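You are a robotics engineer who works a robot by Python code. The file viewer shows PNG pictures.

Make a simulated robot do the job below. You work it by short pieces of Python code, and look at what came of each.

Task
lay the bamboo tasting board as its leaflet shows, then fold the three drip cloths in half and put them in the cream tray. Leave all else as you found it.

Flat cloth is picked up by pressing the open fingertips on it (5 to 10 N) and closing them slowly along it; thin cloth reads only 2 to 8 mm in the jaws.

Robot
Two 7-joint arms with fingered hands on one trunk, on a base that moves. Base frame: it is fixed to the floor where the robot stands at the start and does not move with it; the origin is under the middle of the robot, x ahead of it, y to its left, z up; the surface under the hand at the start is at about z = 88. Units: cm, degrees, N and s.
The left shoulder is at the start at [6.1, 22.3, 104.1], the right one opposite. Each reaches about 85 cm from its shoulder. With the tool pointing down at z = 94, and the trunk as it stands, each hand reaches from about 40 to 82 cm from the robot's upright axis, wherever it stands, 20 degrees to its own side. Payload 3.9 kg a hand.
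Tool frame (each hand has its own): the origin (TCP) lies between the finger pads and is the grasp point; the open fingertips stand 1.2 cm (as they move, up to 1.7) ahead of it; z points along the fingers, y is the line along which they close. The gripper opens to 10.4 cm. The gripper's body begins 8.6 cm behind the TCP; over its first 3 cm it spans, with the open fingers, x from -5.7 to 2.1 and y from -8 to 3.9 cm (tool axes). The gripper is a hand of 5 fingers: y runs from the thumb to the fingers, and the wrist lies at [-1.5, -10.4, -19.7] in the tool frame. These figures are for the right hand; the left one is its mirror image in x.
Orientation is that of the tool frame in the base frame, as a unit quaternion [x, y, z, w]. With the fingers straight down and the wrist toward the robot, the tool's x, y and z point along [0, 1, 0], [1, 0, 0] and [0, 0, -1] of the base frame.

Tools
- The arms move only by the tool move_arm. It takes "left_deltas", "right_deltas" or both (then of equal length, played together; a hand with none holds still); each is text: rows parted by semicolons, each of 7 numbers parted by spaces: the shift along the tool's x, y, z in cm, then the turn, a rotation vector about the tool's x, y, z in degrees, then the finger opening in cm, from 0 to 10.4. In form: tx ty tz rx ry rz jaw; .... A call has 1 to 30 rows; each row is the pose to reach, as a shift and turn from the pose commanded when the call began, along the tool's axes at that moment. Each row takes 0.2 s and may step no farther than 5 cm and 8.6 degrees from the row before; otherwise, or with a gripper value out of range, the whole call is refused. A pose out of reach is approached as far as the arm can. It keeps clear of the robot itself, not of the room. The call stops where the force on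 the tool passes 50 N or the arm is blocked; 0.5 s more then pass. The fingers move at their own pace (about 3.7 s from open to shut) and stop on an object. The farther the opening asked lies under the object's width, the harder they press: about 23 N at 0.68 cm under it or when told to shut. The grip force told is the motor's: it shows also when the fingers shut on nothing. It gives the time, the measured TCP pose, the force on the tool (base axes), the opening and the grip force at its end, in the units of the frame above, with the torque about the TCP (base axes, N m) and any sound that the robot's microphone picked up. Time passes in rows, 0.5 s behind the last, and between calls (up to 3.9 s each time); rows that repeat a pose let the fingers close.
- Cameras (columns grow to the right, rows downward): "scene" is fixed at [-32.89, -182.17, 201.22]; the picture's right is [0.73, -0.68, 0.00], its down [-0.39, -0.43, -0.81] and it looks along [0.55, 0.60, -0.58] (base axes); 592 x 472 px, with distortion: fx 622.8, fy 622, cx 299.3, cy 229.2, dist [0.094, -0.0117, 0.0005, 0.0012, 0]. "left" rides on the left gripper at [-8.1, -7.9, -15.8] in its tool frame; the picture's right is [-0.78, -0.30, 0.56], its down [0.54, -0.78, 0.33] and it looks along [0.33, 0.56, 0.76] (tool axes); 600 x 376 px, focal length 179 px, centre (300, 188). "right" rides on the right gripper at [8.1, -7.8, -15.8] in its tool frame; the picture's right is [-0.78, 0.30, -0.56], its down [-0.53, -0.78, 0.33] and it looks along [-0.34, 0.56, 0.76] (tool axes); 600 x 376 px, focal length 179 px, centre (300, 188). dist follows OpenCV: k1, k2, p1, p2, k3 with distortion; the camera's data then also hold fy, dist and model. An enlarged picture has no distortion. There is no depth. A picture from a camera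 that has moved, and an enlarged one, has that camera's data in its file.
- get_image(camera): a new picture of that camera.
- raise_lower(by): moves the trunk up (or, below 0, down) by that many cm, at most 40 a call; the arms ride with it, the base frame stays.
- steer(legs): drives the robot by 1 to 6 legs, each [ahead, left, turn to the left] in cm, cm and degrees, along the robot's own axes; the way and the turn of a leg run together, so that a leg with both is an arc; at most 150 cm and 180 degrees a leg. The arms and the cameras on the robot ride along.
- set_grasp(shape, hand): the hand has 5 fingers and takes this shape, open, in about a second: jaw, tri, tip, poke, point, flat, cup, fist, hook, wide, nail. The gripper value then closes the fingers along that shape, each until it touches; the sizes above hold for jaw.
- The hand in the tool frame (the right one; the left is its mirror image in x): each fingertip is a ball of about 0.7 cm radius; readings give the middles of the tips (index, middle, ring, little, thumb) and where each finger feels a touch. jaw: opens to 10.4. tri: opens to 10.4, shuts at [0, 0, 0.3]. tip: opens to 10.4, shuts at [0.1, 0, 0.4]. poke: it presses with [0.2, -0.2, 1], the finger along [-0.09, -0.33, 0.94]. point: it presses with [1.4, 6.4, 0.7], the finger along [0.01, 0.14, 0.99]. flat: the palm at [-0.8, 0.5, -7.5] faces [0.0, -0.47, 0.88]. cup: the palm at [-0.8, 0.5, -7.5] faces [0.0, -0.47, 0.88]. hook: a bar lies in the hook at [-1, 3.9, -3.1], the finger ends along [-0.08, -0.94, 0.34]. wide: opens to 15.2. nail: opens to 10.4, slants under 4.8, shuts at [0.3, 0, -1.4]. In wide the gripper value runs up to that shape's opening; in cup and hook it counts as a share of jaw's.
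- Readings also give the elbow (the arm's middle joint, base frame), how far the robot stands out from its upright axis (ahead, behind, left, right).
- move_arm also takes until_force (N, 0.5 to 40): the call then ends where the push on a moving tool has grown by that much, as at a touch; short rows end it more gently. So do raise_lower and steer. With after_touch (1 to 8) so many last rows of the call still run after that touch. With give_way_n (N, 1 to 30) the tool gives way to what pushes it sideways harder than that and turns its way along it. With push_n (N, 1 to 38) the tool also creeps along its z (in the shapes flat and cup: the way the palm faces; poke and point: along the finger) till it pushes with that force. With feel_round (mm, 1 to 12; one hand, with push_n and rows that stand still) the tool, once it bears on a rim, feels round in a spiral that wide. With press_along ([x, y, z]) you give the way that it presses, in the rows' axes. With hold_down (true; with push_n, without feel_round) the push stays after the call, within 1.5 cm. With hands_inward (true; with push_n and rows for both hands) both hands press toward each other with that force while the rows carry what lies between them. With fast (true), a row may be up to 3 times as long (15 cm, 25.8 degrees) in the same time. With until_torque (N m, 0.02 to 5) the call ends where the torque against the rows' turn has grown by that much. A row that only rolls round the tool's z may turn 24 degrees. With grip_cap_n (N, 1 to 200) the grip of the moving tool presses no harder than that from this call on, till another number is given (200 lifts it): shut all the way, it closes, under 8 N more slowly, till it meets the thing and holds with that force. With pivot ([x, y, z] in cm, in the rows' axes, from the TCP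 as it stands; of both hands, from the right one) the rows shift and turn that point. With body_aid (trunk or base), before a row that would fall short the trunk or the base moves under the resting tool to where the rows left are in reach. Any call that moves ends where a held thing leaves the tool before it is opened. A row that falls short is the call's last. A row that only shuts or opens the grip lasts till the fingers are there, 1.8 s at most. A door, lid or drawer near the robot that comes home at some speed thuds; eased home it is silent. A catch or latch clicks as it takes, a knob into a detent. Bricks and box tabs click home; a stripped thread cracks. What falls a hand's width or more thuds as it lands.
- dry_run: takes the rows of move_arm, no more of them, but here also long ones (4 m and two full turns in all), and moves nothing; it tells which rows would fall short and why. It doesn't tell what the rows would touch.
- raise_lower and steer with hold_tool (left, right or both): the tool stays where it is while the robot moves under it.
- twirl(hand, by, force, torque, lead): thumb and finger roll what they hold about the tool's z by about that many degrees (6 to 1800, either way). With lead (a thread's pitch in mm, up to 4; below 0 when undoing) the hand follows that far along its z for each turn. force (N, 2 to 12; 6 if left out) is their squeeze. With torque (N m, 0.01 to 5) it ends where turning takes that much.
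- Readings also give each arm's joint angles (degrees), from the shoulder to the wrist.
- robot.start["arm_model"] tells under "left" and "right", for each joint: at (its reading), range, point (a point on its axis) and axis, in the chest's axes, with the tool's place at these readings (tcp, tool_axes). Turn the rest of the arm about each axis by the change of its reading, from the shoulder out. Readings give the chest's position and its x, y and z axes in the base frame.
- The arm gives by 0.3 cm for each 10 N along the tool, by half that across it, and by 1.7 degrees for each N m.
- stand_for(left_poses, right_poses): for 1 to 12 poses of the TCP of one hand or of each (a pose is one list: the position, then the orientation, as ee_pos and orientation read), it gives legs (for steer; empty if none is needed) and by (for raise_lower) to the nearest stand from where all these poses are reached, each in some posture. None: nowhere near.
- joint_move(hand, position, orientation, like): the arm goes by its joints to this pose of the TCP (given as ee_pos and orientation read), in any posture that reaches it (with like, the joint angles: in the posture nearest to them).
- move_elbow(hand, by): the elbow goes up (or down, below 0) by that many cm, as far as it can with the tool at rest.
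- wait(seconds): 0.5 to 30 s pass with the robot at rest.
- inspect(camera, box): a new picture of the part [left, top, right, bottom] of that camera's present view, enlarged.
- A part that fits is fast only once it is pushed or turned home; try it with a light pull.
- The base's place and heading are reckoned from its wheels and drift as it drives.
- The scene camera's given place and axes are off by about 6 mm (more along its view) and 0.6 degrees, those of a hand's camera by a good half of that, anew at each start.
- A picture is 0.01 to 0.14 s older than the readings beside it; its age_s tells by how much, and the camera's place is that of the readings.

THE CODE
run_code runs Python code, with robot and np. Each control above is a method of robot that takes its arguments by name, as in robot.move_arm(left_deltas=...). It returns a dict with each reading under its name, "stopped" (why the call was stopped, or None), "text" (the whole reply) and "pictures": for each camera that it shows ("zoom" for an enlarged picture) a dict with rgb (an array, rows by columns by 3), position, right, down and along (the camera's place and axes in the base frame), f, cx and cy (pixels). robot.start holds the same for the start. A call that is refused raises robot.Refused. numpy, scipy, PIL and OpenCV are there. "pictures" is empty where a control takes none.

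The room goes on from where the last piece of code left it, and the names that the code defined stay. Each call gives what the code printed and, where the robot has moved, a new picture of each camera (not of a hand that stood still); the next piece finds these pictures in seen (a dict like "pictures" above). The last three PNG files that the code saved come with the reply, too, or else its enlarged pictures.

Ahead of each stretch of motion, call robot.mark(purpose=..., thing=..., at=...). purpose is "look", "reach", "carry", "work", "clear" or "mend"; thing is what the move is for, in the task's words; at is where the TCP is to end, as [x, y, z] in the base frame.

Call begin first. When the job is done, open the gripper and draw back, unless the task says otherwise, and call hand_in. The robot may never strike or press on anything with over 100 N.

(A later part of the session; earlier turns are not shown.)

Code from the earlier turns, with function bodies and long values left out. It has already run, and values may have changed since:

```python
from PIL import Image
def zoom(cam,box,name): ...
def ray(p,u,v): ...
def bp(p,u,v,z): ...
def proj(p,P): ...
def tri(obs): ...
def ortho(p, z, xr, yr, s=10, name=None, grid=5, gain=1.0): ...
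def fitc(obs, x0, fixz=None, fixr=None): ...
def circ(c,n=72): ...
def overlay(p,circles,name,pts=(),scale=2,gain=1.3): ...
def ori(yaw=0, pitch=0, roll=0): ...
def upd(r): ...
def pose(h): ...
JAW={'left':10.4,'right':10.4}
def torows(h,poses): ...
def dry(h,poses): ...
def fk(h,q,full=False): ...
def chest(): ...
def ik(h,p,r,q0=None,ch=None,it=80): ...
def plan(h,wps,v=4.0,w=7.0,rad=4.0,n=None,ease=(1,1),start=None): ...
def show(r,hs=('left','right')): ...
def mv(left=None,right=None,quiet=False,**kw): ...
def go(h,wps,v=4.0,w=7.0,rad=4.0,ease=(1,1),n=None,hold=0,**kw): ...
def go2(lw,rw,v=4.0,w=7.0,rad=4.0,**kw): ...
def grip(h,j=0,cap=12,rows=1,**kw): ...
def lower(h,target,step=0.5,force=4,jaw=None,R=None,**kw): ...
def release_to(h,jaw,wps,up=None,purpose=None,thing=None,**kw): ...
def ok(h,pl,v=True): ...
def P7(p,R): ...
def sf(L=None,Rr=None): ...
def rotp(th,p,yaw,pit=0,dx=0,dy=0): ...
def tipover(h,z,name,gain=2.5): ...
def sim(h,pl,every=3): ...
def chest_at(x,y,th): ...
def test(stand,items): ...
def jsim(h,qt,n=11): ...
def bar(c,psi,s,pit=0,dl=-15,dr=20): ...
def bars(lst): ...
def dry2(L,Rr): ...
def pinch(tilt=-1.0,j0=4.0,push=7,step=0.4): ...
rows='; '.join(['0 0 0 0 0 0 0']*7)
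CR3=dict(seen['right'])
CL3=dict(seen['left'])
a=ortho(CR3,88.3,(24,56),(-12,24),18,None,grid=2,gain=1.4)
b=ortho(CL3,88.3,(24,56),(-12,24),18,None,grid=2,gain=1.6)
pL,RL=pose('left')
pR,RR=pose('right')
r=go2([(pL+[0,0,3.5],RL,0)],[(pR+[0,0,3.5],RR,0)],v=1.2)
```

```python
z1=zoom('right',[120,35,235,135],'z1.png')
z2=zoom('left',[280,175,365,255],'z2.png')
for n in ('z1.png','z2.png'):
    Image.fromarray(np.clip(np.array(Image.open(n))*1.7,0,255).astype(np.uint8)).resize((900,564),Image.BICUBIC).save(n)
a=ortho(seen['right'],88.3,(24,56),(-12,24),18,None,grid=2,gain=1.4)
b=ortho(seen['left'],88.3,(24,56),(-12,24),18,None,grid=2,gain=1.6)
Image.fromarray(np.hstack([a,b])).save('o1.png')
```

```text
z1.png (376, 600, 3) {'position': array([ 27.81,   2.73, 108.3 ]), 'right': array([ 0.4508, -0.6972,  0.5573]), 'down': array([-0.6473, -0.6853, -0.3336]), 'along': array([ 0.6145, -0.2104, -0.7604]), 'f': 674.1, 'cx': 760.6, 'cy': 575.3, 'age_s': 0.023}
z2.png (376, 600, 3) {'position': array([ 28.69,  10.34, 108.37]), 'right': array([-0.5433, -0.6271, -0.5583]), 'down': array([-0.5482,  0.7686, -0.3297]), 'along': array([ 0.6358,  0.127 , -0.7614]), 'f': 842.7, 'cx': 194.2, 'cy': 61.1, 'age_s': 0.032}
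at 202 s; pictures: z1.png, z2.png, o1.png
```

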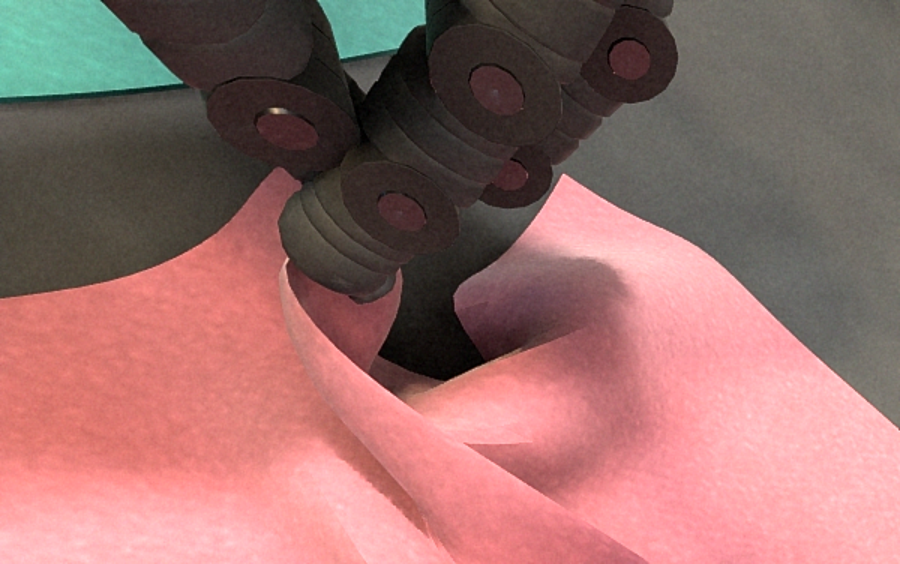

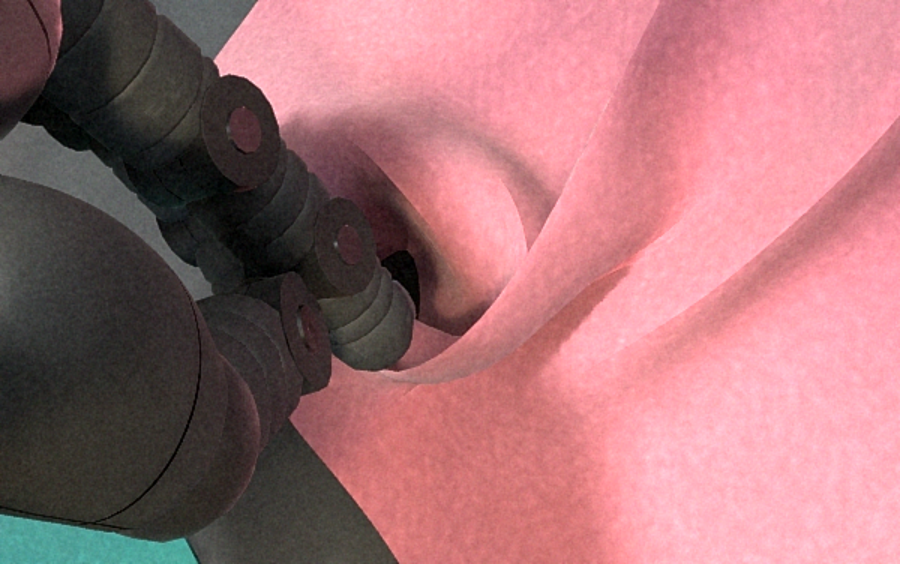

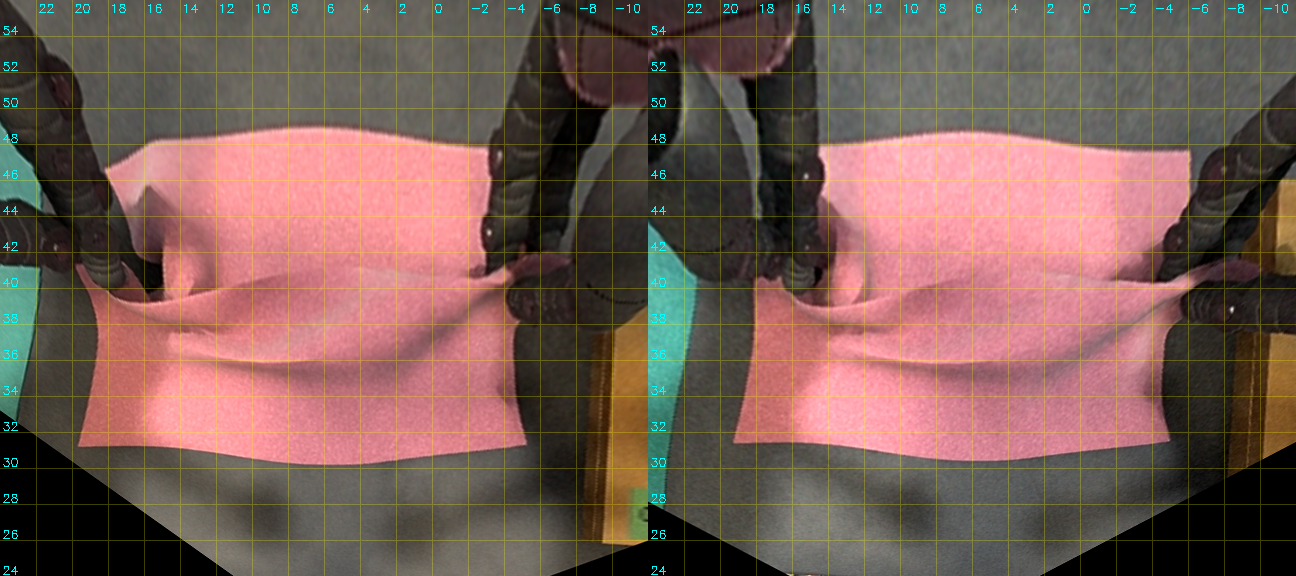

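```python
robot.mark(purpose='mend',thing='pink drip cloth (spread it flat again)',at=[37.4,-3.6,89.3])
pL,RL=pose('left');pR,RR=pose('right')
Lw=[(np.array([39.0,15.35,89.6]),ori(-18,2),0)];Rw=[(np.array([37.5,-3.55,89.6]),ori(10,2),0)]
if dry2(Lw+[(Lw[0][0]-[0,0,.5],Lw[0][1],0)],Rw+[(Rw[0][0]-[0,0,.5],Rw[0][1],0)]):
    r=go2(Lw,Rw,v=1.2)
    rows='; '.join(['0 0 0.15 0 0 0 0']*3+['0 0 0.15 0 0 0 10.4']*4)
    r=upd(robot.move_arm(left_deltas=rows,right_deltas=rows,push_n=5));JAW['left']=JAW['right']=10.4;show(r)
```

```text
every row is in reach
stopped: stopped in row 5 (left hand): the held thing left the tool; the commanded pose is now the measured one t 203.9
left [39.0, 15.36, 89.63] ypr [-18.4   1.8  -0.2] F [0.3, -1.0, 0.8] T [0.14, 0.0, 0.08] w 0.0 g 23.4 q [115.2, 43.3, -92.0, 141.1, 64.2, -83.4, 87.2]
right [37.51, -3.52, 89.75] ypr [10.2  1.8 -0.2] F [-1.2, -0.4, 3.0] T [-0.02, 0.06, 0.0] w 0.87 g 22.7 q [112.7, 46.0, -89.2, 141.4, 64.3, -83.6, 82.8]
   left joints allow a turn about the tool's z of [250.0, -90.0]
   right joints allow a turn about the tool's z of [90.0, -240.0]
   stopped in row 5 (left hand) the held thing left the tool; the commanded pose is now the measured one
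stopped: None t 207.9
left [38.86, 15.36, 89.35] ypr [-18.3   1.3  -0.2] F [-2.2, -0.6, 5.6] T [0.19, 0.29, 0.09] w 9.92 g 0.1 q [114.6, 43.3, -92.1, 140.9, 64.1, -83.4, 87.1]
right [37.39, -3.56, 89.01] ypr [10.2  1.5 -0.2] F [-2.2, 0.0, 4.4] T [-0.06, 0.22, -0.01] w 9.3 g 0.1 q [111.5, 46.0, -89.9, 141.6, 62.9, -83.4, 83.0]
   left_mean force [-0.69, -0.77, 3.23]
   right_mean force [-0.45, 0.18, 3.32]
   left joints allow a turn about the tool's z of [250.0, -130.0]
   right joints allow a turn about the tool's z of [90.0, -240.0]
at 208 s; pictures: scene, right, left
```

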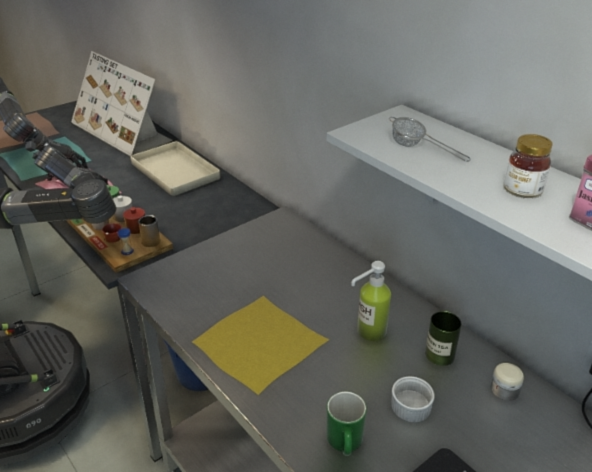

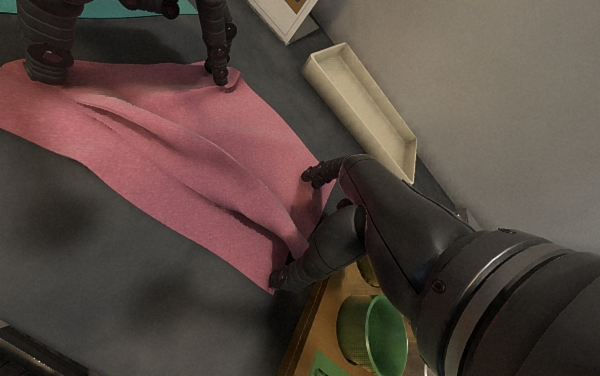

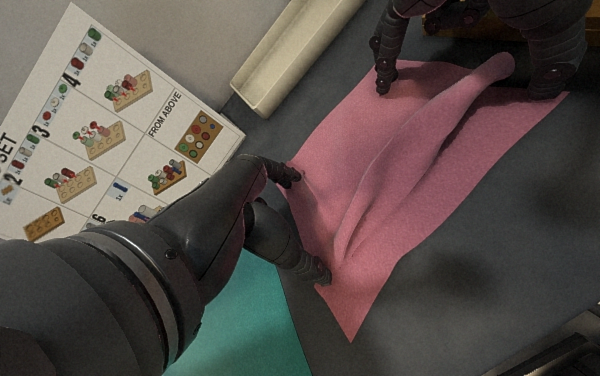

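```python
CR4=dict(seen['right']);CL4=dict(seen['left'])
cr=zoom('right',[0,40,340,310],'z1.png');cl=zoom('left',[265,35,590,355],'z2.png')
a=ortho(cr,88.3,(24,56),(-12,24),18,None,grid=2,gain=1.4)
b=ortho(cl,88.3,(24,56),(-12,24),18,None,grid=2,gain=1.6)
Image.fromarray(np.hstack([a,b])).save('o1.png')
z1=zoom('left',[400,30,580,140],'z1.png')
z2=zoom('right',[10,40,260,160],'z2.png')
for n in ('z1.png','z2.png'):
    Image.fromarray(np.clip(np.array(Image.open(n))*1.6,0,255).astype(np.uint8)).resize((900,564),Image.BICUBIC).save(n)
```

```text
z1.png (376, 600, 3) {'position': array([ 27.81,   3.05, 104.73]), 'right': array([ 0.4116, -0.7138,  0.5666]), 'down': array([-0.6632, -0.6611, -0.351 ]), 'along': array([ 0.6251, -0.2313, -0.7455]), 'f': 249.7, 'cx': 417.8, 'cy': 206.1, 'age_s': 0.034}
z2.png (376, 600, 3) {'position': array([ 28.52,  10.29, 105.11]), 'right': array([-0.514 , -0.6488, -0.5612]), 'down': array([-0.5599,  0.7493, -0.3535]), 'along': array([ 0.6499,  0.1325, -0.7484]), 'f': 210.7, 'cx': 247.5, 'cy': 179.8, 'age_s': 0.039}
z1.png (376, 600, 3) {'position': array([ 28.52,  10.27, 105.12]), 'right': array([-0.5135, -0.6493, -0.5609]), 'down': array([-0.5605,  0.7488, -0.3537]), 'along': array([ 0.6497,  0.1327, -0.7485]), 'f': 597.6, 'cx': -333.3, 'cy': 531.3, 'age_s': 0.049}
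z2.png (376, 600, 3) {'position': array([ 27.81,   3.05, 104.73]), 'right': array([ 0.4119, -0.7137,  0.5665]), 'down': array([-0.6631, -0.6612, -0.3508]), 'along': array([ 0.625 , -0.2311, -0.7457]), 'f': 430.3, 'cx': 696.0, 'cy': 399.2, 'age_s': 0.037}
at 211 s; pictures: o1.png, z1.png, z2.png
```

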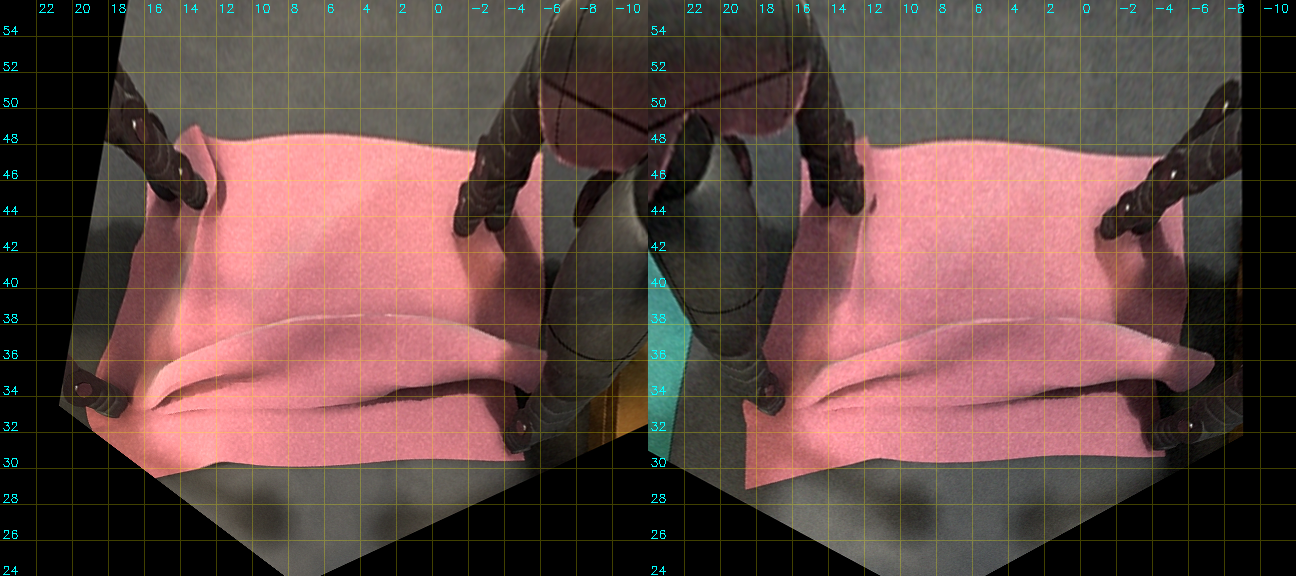

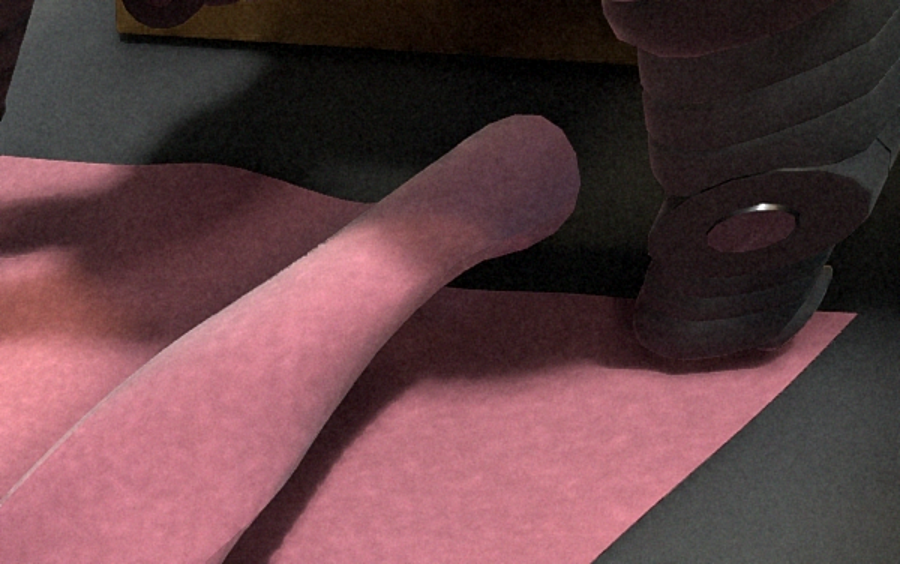

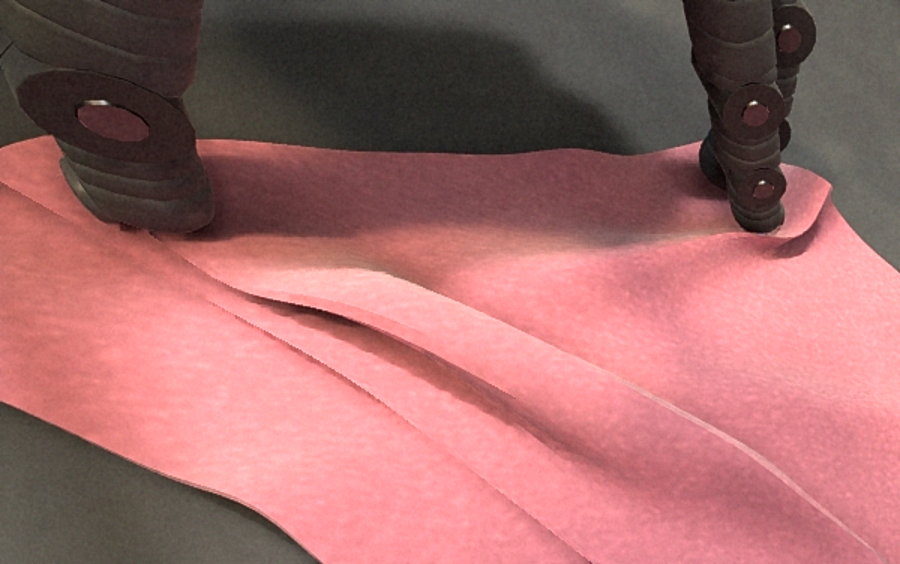

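```python
robot.mark(purpose='mend',thing='pink drip cloth',at=[41,-3,96])
r=go2([(np.array([39.0,15.35,93]),ori(-18,1),10.4),(np.array([42.0,15,97]),ori(-17,0),7)],[(np.array([37.5,-3.55,93]),ori(10,1),10.4),(np.array([41,-3.5,97]),ori(9,0),7)],v=2.5,rad=2)
CR5=None
cr=zoom('right',[20,60,330,340],'z1.png');cl=zoom('left',[265,60,560,355],'z2.png')
a=ortho(cr,88.3,(24,56),(-12,24),18,None,grid=2,gain=1.4)
b=ortho(cl,88.3,(24,56),(-12,24),18,None,grid=2,gain=1.6)
Image.fromarray(np.hstack([a,b])).save('o1.png')
```

```text
stopped: None t 213.3
left [42.07, 15.0, 96.81] ypr [-17.2   0.8   0.1] F [-0.5, -0.8, 0.0] T [0.11, -0.07, 0.07] w 6.94 g 0.0 q [122.0, 42.0, -85.6, 130.2, 77.5, -85.4, 77.6]
right [41.11, -3.47, 96.9] ypr [8.8 0.4 0.2] F [-0.2, 0.2, 0.1] T [-0.03, -0.01, -0.02] w 7.13 g 0.1 q [118.6, 43.6, -82.3, 129.2, 77.3, -86.0, 73.4]
   left joints allow a turn about the tool's z of [230.0, -140.0]
   right joints allow a turn about the tool's z of [140.0, -220.0]
z1.png (376, 600, 3) {'position': array([ 31.96,   3.28, 112.82]), 'right': array([ 0.4061, -0.7251,  0.5562]), 'down': array([-0.685 , -0.6444, -0.3399]), 'along': array([ 0.6049, -0.243 , -0.7584]), 'f': 240.8, 'cx': 402.9, 'cy': 171.9, 'age_s': 0.023}
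z2.png (376, 600, 3) {'position': array([ 31.92,   9.6 , 112.67]), 'right': array([-0.5052, -0.6543, -0.5627]), 'down': array([-0.578 ,  0.7408, -0.3425]), 'along': array([ 0.6409,  0.1522, -0.7524]), 'f': 228.5, 'cx': 217.6, 'cy': 163.1, 'age_s': 0.031}
at 213 s; pictures: scene, right, left, z1.png, z2.png, o1.png
```

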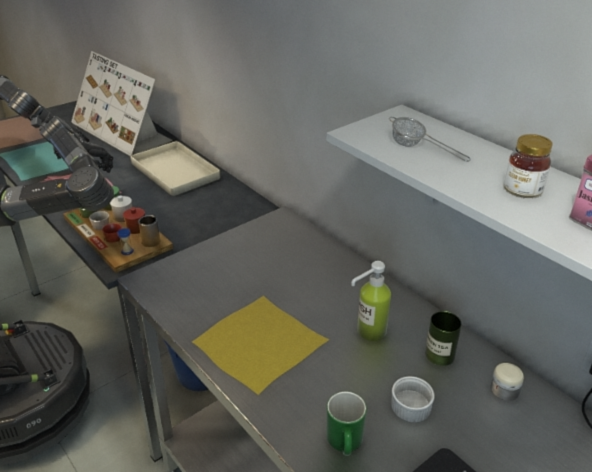

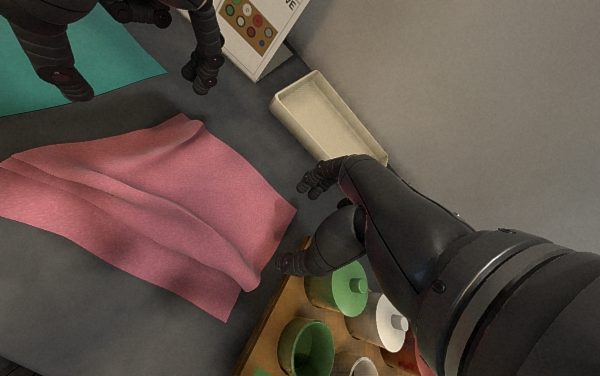

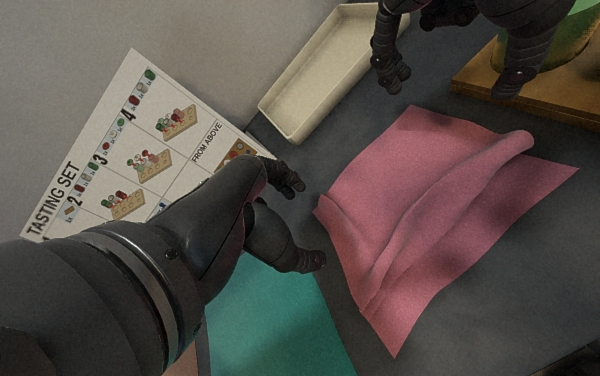

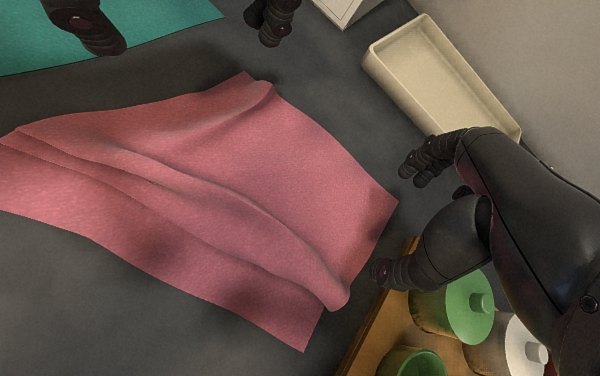

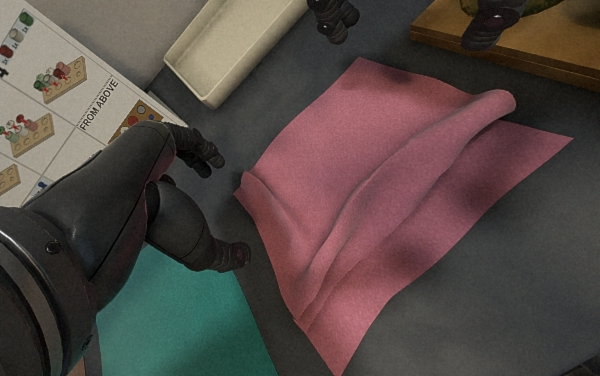

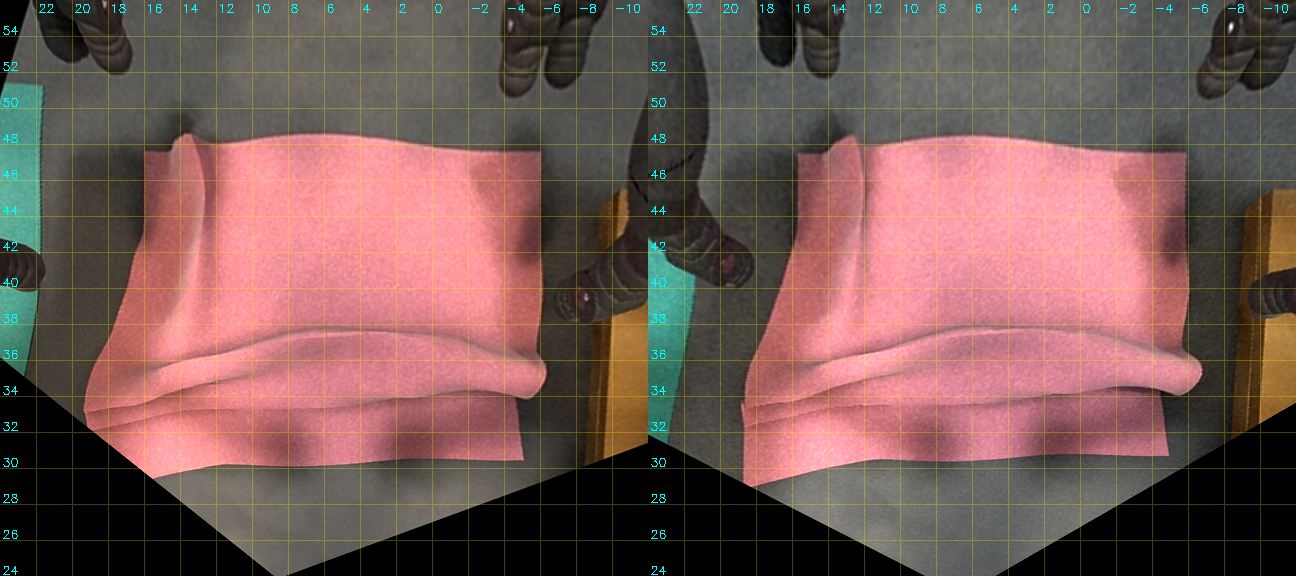

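```python
robot.mark(purpose='mend',thing='pink drip cloth (take its far edge to shake it straight)',at=[45.0,-3.2,89.2])
Lw=[(np.array([45.0,14.0,93.5]),ori(-16,0),6),(np.array([45.0,14.0,90.0]),ori(-16,0),6)]
Rw=[(np.array([45.0,-3.2,93.5]),ori(14,0),6),(np.array([45.0,-3.2,90.0]),ori(14,0),6)]
def press(j,push=7):
    rows='; '.join(['0 0 0.3 0 0 0 %.1f'%j]+['0 0 0.5 0 0 0 %.1f'%j]*3)
    r=upd(robot.move_arm(left_deltas=rows,right_deltas=rows,push_n=push));show(r);return r
def shut(push=7,n=3,j=0):
    rows='; '.join(['0 0 0 0 0 0 %.1f'%j]*n)
    r=upd(robot.move_arm(left_deltas=rows,right_deltas=rows,push_n=push));JAW['left']=JAW['right']=j;show(r);print(r['left_fingertips'],r['right_fingertips']);return r
def bright(n,g=1.6):
    Image.fromarray(np.clip(np.array(Image.open(n))*float(g),0,255).astype(np.uint8)).resize((900,564),Image.BICUBIC).save(n)
if dry2(Lw,Rw):
    r=go2(Lw,Rw,v=2.5,rad=2)
    r=press(6.0)
    r=shut(7,3)
    z1=zoom('right',[90,20,345,270],'z1.png');z2=zoom('left',[265,20,530,270],'z2.png');bright('z1.png');bright('z2.png')
```

```text
every row is in reach
stopped: None t 214.9
left [44.95, 13.98, 89.97] ypr [-15.8  -0.1  -0.2] F [-0.5, -1.0, -0.1] T [0.13, -0.08, 0.08] w 5.98 g 0.1 q [113.6, 39.9, -91.7, 127.8, 65.9, -81.2, 79.7]
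right [44.95, -3.21, 89.94] ypr [14.2 -0.3  0. ] F [-0.1, 0.1, 0.2] T [-0.03, 0.01, -0.01] w 6.07 g 0.0 q [110.5, 43.5, -89.1, 125.0, 67.1, -76.0, 66.3]
   left joints allow a turn about the tool's z of [230.0, -140.0]
   right joints allow a turn about the tool's z of [150.0, -220.0]
stopped: None t 215.9
left [44.99, 14.01, 89.21] ypr [-15.8  -0.1  -0.2] F [-0.5, -0.1, 11.2] T [0.17, 0.06, 0.09] w 5.98 g 0.0 q [112.3, 40.0, -92.3, 127.7, 64.3, -80.6, 79.9]
right [44.98, -3.14, 89.16] ypr [14.2 -0.4  0.1] F [-0.3, 0.9, 8.8] T [-0.04, 0.1, -0.01] w 6.06 g 0.1 q [109.2, 43.4, -89.6, 124.8, 65.8, -75.3, 66.4]
   left_mean force [0.56, -0.29, 8.84]
   left_touch [[-1.29, 3.9, 1.18], [1.21, 3.72, 1.27], None, None, None]
   right_mean force [0.08, 0.67, 8.4]
   right_touch [[1.22, 4.04, 1.19], [-1.24, 3.68, 1.25], None, None, None]
   left joints allow a turn about the tool's z of [230.0, -130.0]
   right joints allow a turn about the tool's z of [140.0, -220.0]
stopped: None t 220.5
left [44.85, 14.02, 89.14] ypr [-16.   -0.1  -0.3] F [-2.8, 0.6, 7.5] T [0.06, 0.08, 0.03] w 0.07 g 22.8 q [112.2, 40.1, -92.2, 127.9, 64.2, -80.6, 79.9]
right [44.8, -3.23, 89.11] ypr [14.2 -0.3 -0.1] F [-4.0, -1.5, 6.7] T [-0.05, 0.17, 0.02] w 0.0 g 22.8 q [109.2, 43.5, -89.5, 125.1, 65.7, -75.6, 66.6]
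   left_mean force [-2.54, 0.76, 6.25]
   right_mean force [-3.83, -1.6, 6.77]
   left joints allow a turn about the tool's z of [230.0, -130.0]
   right joints allow a turn about the tool's z of [140.0, -220.0]
[[-0.54, -0.41, 0.25], [0.98, -0.7, 0.03], [2.52, -0.71, -6.26], [3.63, -0.82, -6.9], [-0.19, -1.75, 0.24]] [[0.7, -0.6, 0.1], [-1.0, -0.65, 0.15], [-2.55, -0.59, -6.47], [-3.67, -0.6, -7.05], [0.13, -2.1, 0.21]]
z1.png (376, 600, 3) {'position': array([ 35.23,   2.75, 105.08]), 'right': array([ 0.4789, -0.6788,  0.5566]), 'down': array([-0.6247, -0.709 , -0.3272]), 'along': array([ 0.6167, -0.191 , -0.7637]), 'f': 269.6, 'cx': 424.1, 'cy': 252.7, 'age_s': 0.02}
z2.png (376, 600, 3) {'position': array([ 35.09,   8.44, 105.15]), 'right': array([-0.5014, -0.6656, -0.5527]), 'down': array([-0.5989,  0.728 , -0.3334]), 'along': array([ 0.6243,  0.1639, -0.7637]), 'f': 269.6, 'cx': 153.4, 'cy': 252.7, 'age_s': 0.029}
at 221 s; pictures: scene, right, left, z1.png, z2.png
```

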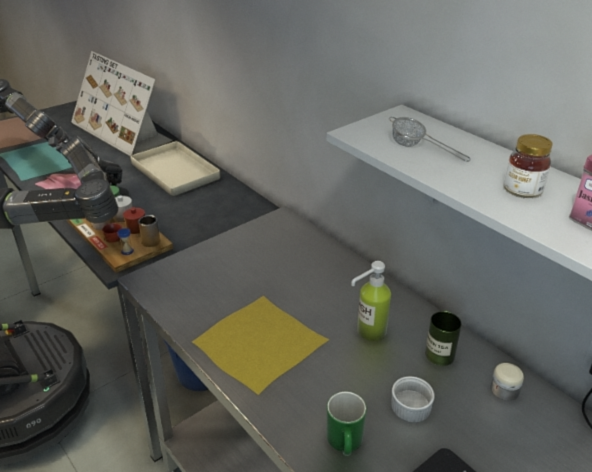

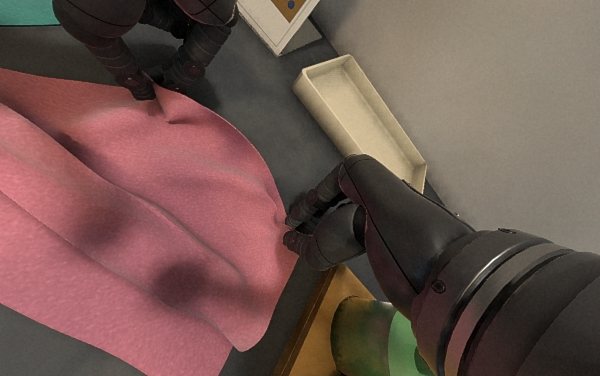

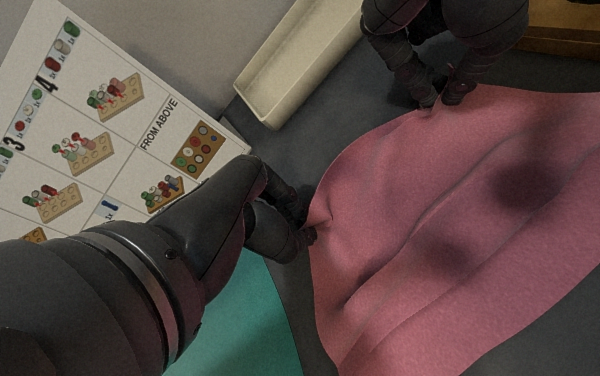

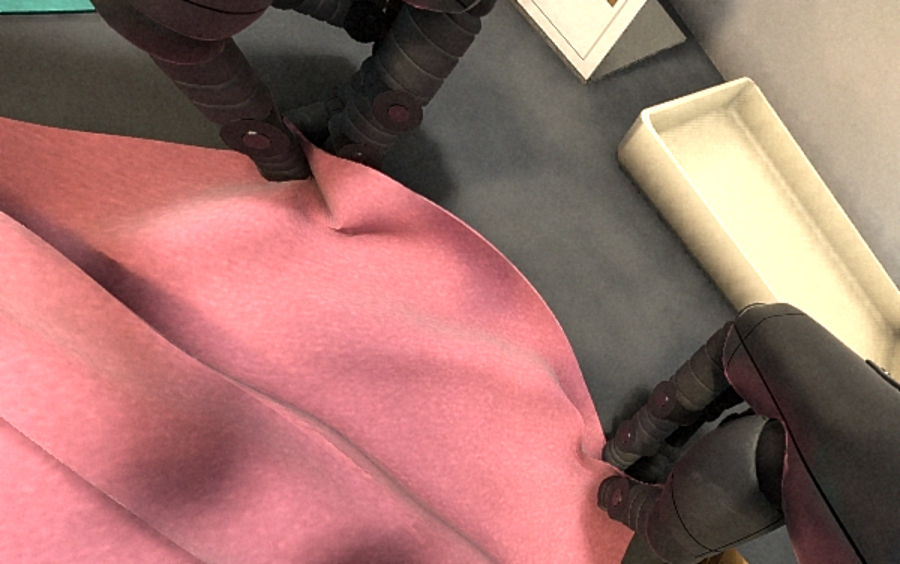

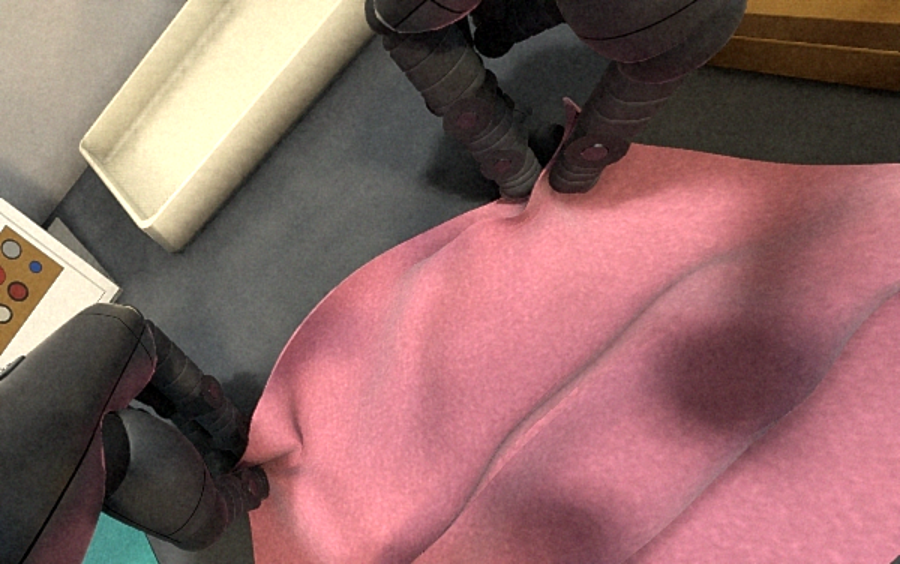

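```python
robot.mark(purpose='mend',thing='pink drip cloth (let it hang straight)',at=[34,-3.4,108])
Lw=[(np.array([44.5,14.2,93]),ori(-16,0),0),(np.array([39,15,103]),ori(-18,0),0),(np.array([34.5,15.3,108.5]),ori(-18,0),0)]
Rw=[(np.array([44.5,-3.4,93]),ori(14,0),0),(np.array([38.5,-3.3,103]),ori(12,0),0),(np.array([33.5,-3.1,108.5]),ori(12,0),0)]
if dry2(Lw,Rw):
    r=go2(Lw,Rw,v=2.0,rad=3)
    z1=zoom('scene',[20,110,160,230],'z1.png')
```

```text
every row is in reach
stopped: None t 223.8
left [34.67, 15.15, 108.2] ypr [-17.7  -0.2   0.3] F [0.1, -0.2, -0.2] T [0.01, 0.01, 0.01] w 0.0 g 23.5 q [136.2, 38.7, -72.3, 126.3, 100.4, -96.7, 78.3]
right [33.56, -3.08, 108.09] ypr [12.   0.3 -0. ] F [0.0, 0.1, -0.2] T [0.0, -0.02, -0.01] w 0.0 g 23.1 q [134.3, 42.9, -71.1, 127.2, 100.3, -94.7, 71.8]
   left joints allow a turn about the tool's z of [210.0, -130.0]
   right joints allow a turn about the tool's z of [140.0, -210.0]
z1.png (476, 592, 3) {'position': array([ -32.89, -182.17,  201.22]), 'right': array([ 0.7349, -0.6782,  0.    ]), 'down': array([-0.3934, -0.4263, -0.8146]), 'along': array([ 0.5524,  0.5986, -0.5801]), 'f': 2484.5, 'cx': 1120.0, 'cy': 472.9, 'age_s': 0.033}
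at 224 s; pictures: scene, right, left, z1.png
```

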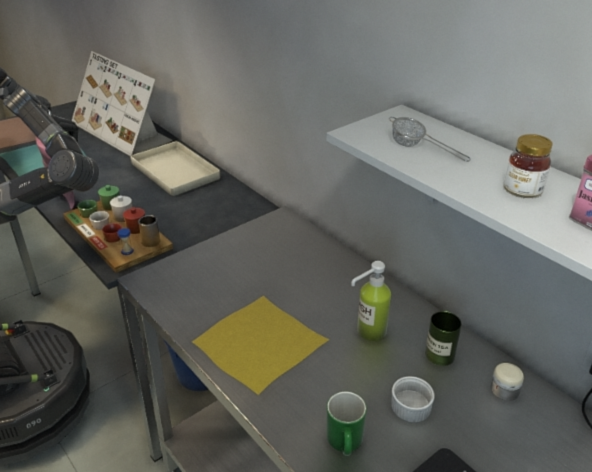

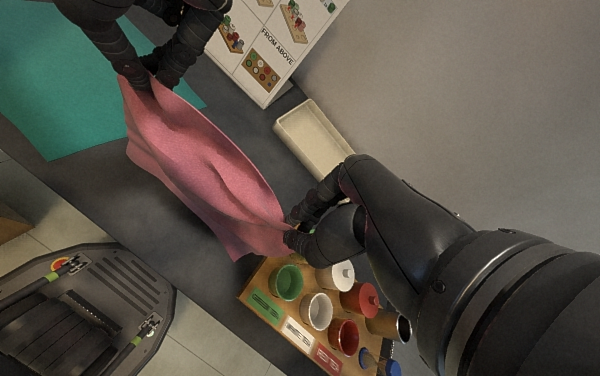

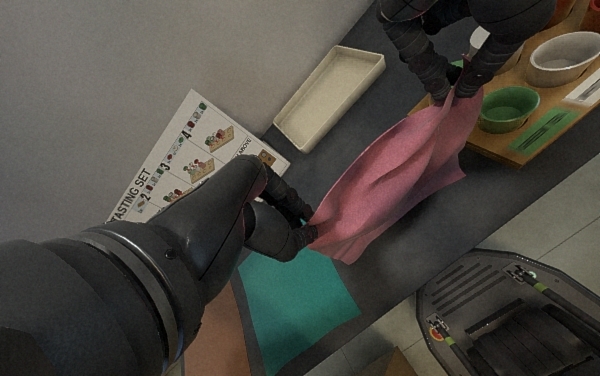

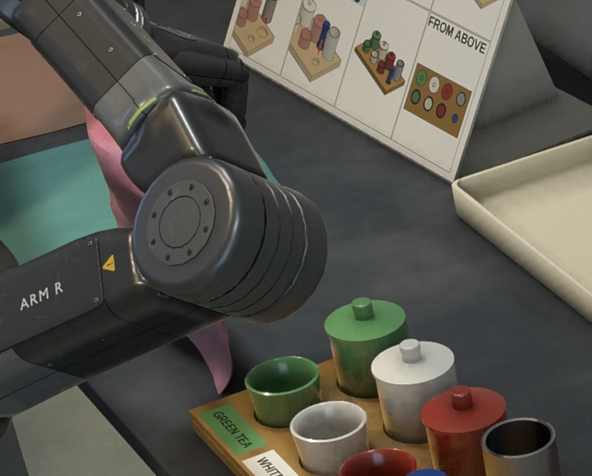

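```python
hr=zoom('right',[95,55,320,280],'z1.png');hl=zoom('left',[290,65,510,280],'z2.png');bright('z1.png');bright('z2.png')
```

```text
z1.png (376, 600, 3) {'position': array([ 24.11,   3.21, 123.96]), 'right': array([ 0.4472, -0.6981,  0.5591]), 'down': array([-0.6479, -0.6838, -0.3355]), 'along': array([ 0.6167, -0.2122, -0.7581]), 'f': 299.6, 'cx': 454.6, 'cy': 222.3, 'age_s': 0.045}
z2.png (376, 600, 3) {'position': array([ 24.72,   9.69, 124.15]), 'right': array([-0.5199, -0.6448, -0.5603]), 'down': array([-0.5757,  0.749 , -0.3278]), 'along': array([ 0.631 ,  0.1522, -0.7607]), 'f': 313.5, 'cx': 125.1, 'cy': 215.1, 'age_s': 0.021}
at 224 s; pictures: z1.png, z2.png
```

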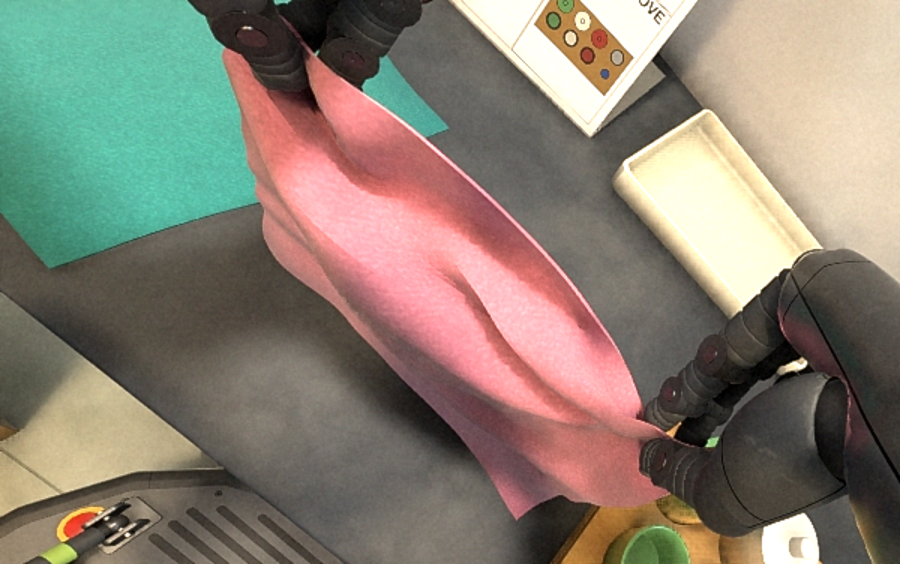

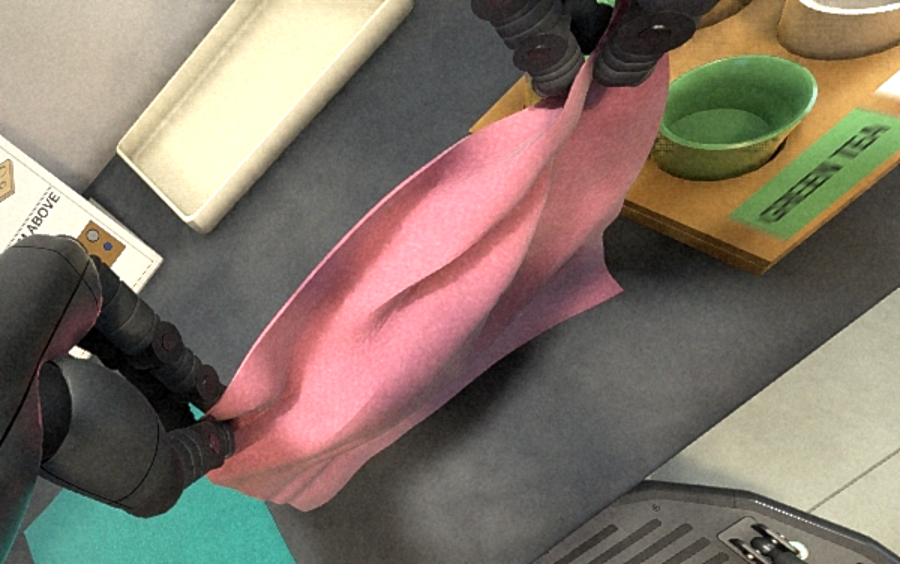

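```python
k=1/1.5
print('near right',tri([(hr,517*k,519*k),(hl,623*k,291*k)]))
print('near left?',tri([(hr,268*k,245*k),(hl,310*k,511*k)]))
def curve3d(pa,A,pb,B):
    # A,B: polylines of the same edge; match by closest rays
    B=np.array(B,float);t=np.linspace(0,len(B)-1,200);Bd=np.stack([np.interp(t,np.arange(len(B)),B[:,i]) for i in (0,1)],-1)
    out=[]
    for u,v in A:
        best=min((np.abs(np.concatenate(tri([(pa,u,v),(pb,*b)])[1])).sum(),i) for i,b in enumerate(Bd))
        out.append(tri([(pa,u,v),(pb,*Bd[best[1]])])[0])
    return np.array(out)
print(np.round(curve3d(hr,np.array([(312,52),(380,105),(450,167),(520,235),(580,300),(620,360),(642,415)])*k,hl,np.array([(215,405),(250,350),(300,285),(360,215),(420,165),(480,130),(560,100)])*k),1))
```

```text
near right (array([30.16364434, -4.59512244, 87.87918755]), [array([-0.,  0.]), array([-0.1, -0. ])])
near left? (array([33.36204725, 18.95580593, 90.34253476]), [array([-0., -0.]), array([-0., -0.])])
[[ 3.230e+01  1.320e+01  1.113e+02]
 [ 3.310e+01  1.170e+01  1.105e+02]
 [ 3.440e+01  9.800e+00  1.088e+02]
 [ 3.760e+01  7.500e+00  1.039e+02]
 [ 5.330e+01  3.100e+00  7.940e+01]
 [ 3.430e+01  1.000e-01  1.071e+02]
 [ 3.410e+01 -2.800e+00  1.050e+02]]
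at 224 s; pictures: none, as the robot has not moved
```

```python
robot.mark(purpose='mend',thing='pink drip cloth (lay it flat)',at=[52.3,-3.8,90.2])
Lw=[(np.array([37,16.2,108.5]),ori(-17,0),0),(np.array([44,16.2,101]),ori(-16,0),0),(np.array([51,16.2,92]),ori(-14,0),0),(np.array([53.0,16.2,90.3]),ori(-14,0),0)]
Rw=[(np.array([36.2,-3.6,108.5]),ori(12,0),0),(np.array([43.3,-3.6,101]),ori(12,0),0),(np.array([50.3,-3.6,92]),ori(10,0),0),(np.array([52.3,-3.6,90.3]),ori(10,0),0)]
def maps(name='o1.png',xr=(24,60),yr=(-12,24),z=88.3,s=17):
    cr=robot.get_image(camera='right')['pictures']['right'];cl=robot.get_image(camera='left')['pictures']['left']
    a=ortho(cr,z,xr,yr,s,None,grid=2,gain=1.4);b=ortho(cl,z,xr,yr,s,None,grid=2,gain=1.6)
    Image.fromarray(np.hstack([a,b])).save(name);return cr,cl
if dry2(Lw,Rw):
    r=go2(Lw,Rw,v=1.8,rad=3)
    maps();z1=zoom('scene',[20,130,160,230],'z1.png')
```

```text
every row is in reach
stopped: None t 228.1
left [52.95, 16.12, 90.26] ypr [-14.1  -0.2   0.1] F [-0.3, -3.0, -0.4] T [0.02, -0.06, 0.07] w 0.0 g 22.9 q [110.8, 40.9, -91.0, 113.3, 65.9, -76.2, 66.8]
right [52.3, -3.5, 90.32] ypr [10.2 -0.1  0.2] F [0.1, 2.9, 0.4] T [0.01, 0.02, -0.03] w 0.0 g 22.9 q [108.6, 38.0, -88.7, 109.5, 66.8, -74.0, 60.3]
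   left joints allow a turn about the tool's z of [200.0, -140.0]
   right joints allow a turn about the tool's z of [150.0, -190.0]
z1.png (476, 592, 3) {'position': array([ -32.89, -182.17,  201.22]), 'right': array([ 0.7349, -0.6782,  0.    ]), 'down': array([-0.3934, -0.4263, -0.8146]), 'along': array([ 0.5524,  0.5986, -0.5801]), 'f': 2703.6, 'cx': 1193.1, 'cy': 450.4, 'age_s': 0.022}
at 228 s; pictures: scene, right, left, o1.png, z1.png
```

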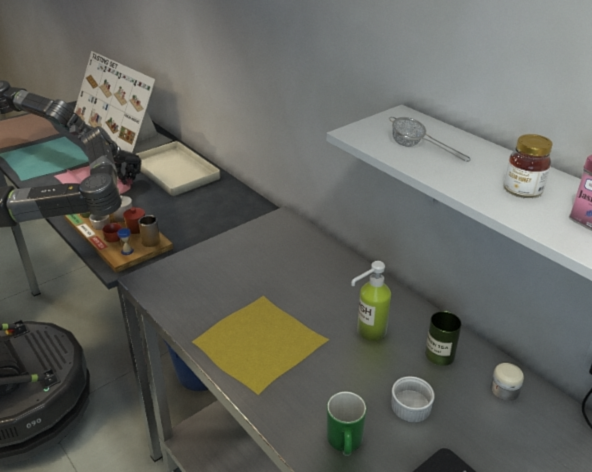

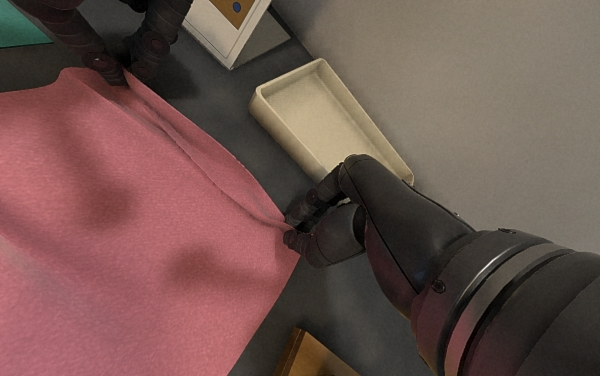

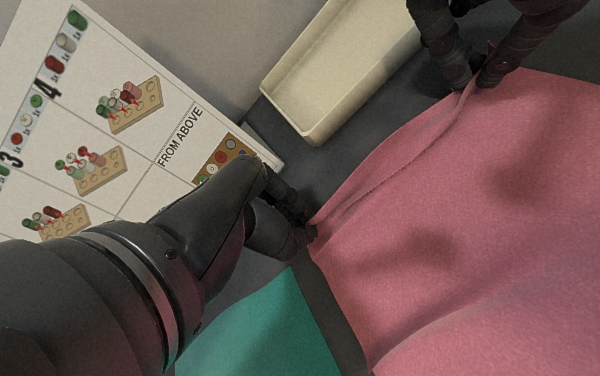

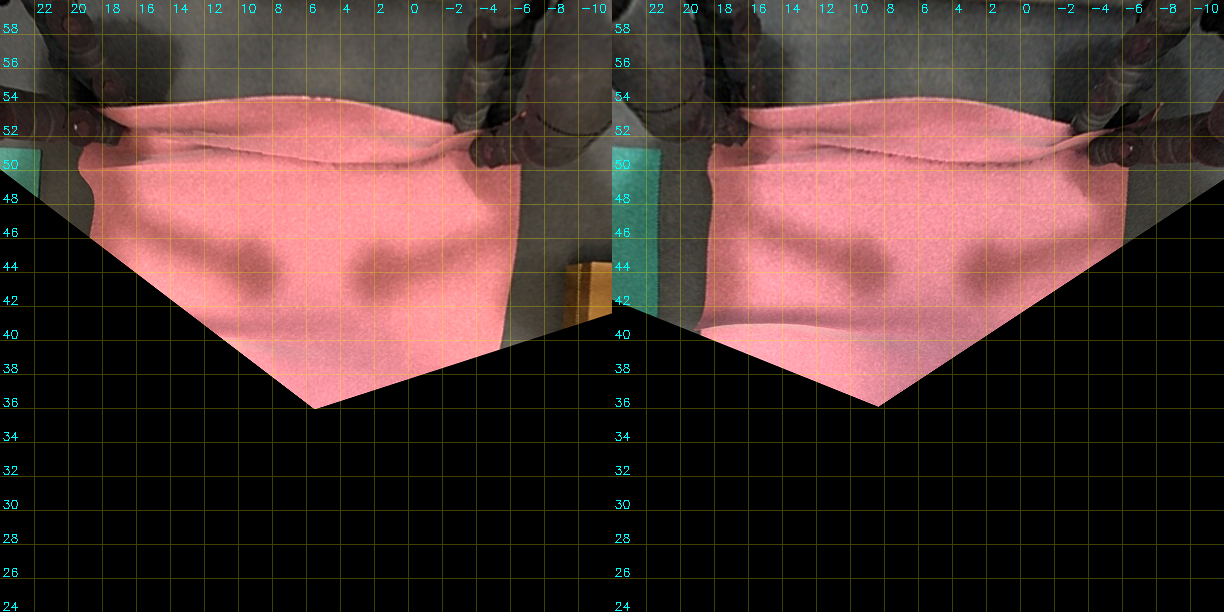

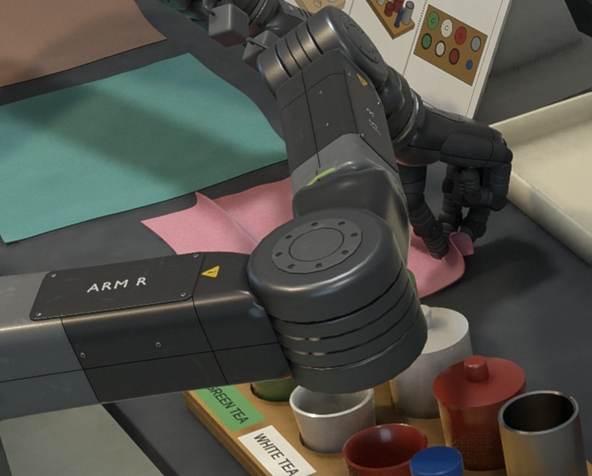

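```python
pL,RL=pose('left');pR,RR=pose('right')
r=mv(left=[(pL+[0.5,-0.1,0],RL,0),(pL+[1.0,-0.1,0.2],RL,3.5),(pL+[1.5,-0.1,0.3],RL,3.5),(pL+[2,-0.1,0.4],RL,3.5),(pL+[2.3,-0.1,0.6],RL,3.5),(pL+[2.5,-0.1,1.2],RL,3.5)],
     right=[(pR+[0.5,0.1,0],RR,0),(pR+[1.0,0.1,0.2],RR,3.5),(pR+[1.5,0.1,0.3],RR,3.5),(pR+[2,0.1,0.4],RR,3.5),(pR+[2.3,0.1,0.6],RR,3.5),(pR+[2.5,0.1,1.2],RR,3.5)])
robot.mark(purpose='reach',thing='pink drip cloth',at=[45,-2.5,89.2])
Lw=[(np.array([55,16,96]),ori(-14,0),6),(np.array([45,16.3,98]),ori(-14,0),6)]
Rw=[(np.array([54.3,-3.4,96]),ori(10,0),6),(np.array([44.5,-2.9,98]),ori(10,0),6)]
r=go2(Lw,Rw,v=3,rad=3)
maps();z1=zoom('left',[265,90,560,376],'z1.png');bright('z1.png')
```

```text
stopped: None t 229.7
left [55.44, 16.09, 91.48] ypr [-14.1  -0.1   0.1] F [-0.3, -0.2, -0.2] T [0.02, -0.04, 0.02] w 3.47 g 0.1 q [111.1, 39.4, -89.9, 107.4, 67.6, -75.5, 62.2]
right [54.78, -3.54, 91.53] ypr [10.1 -0.2  0.1] F [-0.2, 0.1, -0.2] T [-0.01, -0.05, -0.02] w 3.58 g 0.1 q [109.0, 35.8, -87.7, 103.3, 68.6, -73.6, 56.1]
   left joints allow a turn about the tool's z of [150.0, -150.0]
   right joints allow a turn about the tool's z of [140.0, -140.0]
stopped: None t 231.6
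left [45.04, 16.3, 97.9] ypr [-14.1   0.2  -0.1] F [-0.1, 0.0, -0.2] T [-0.01, -0.03, 0.01] w 5.92 g 0.0 q [119.8, 43.0, -83.6, 124.7, 77.3, -87.0, 73.5]
right [44.56, -2.87, 97.9] ypr [ 9.7 -0.  -0.2] F [0.0, -0.1, 0.0] T [0.01, 0.0, 0.0] w 5.7 g 0.0 q [118.5, 40.5, -83.3, 121.2, 77.3, -84.3, 67.7]
   left joints allow a turn about the tool's z of [220.0, -140.0]
   right joints allow a turn about the tool's z of [150.0, -210.0]
z1.png (376, 600, 3) {'position': array([ 35.38,  10.39, 113.86]), 'right': array([-0.4745, -0.6824, -0.556 ]), 'down': array([-0.6211,  0.7072, -0.3378]), 'along': array([ 0.6236,  0.1851, -0.7595]), 'f': 235.7, 'cx': 205.6, 'cy': 128.8, 'age_s': 0.025}
at 232 s; pictures: scene, right, left, o1.png, z1.png
```

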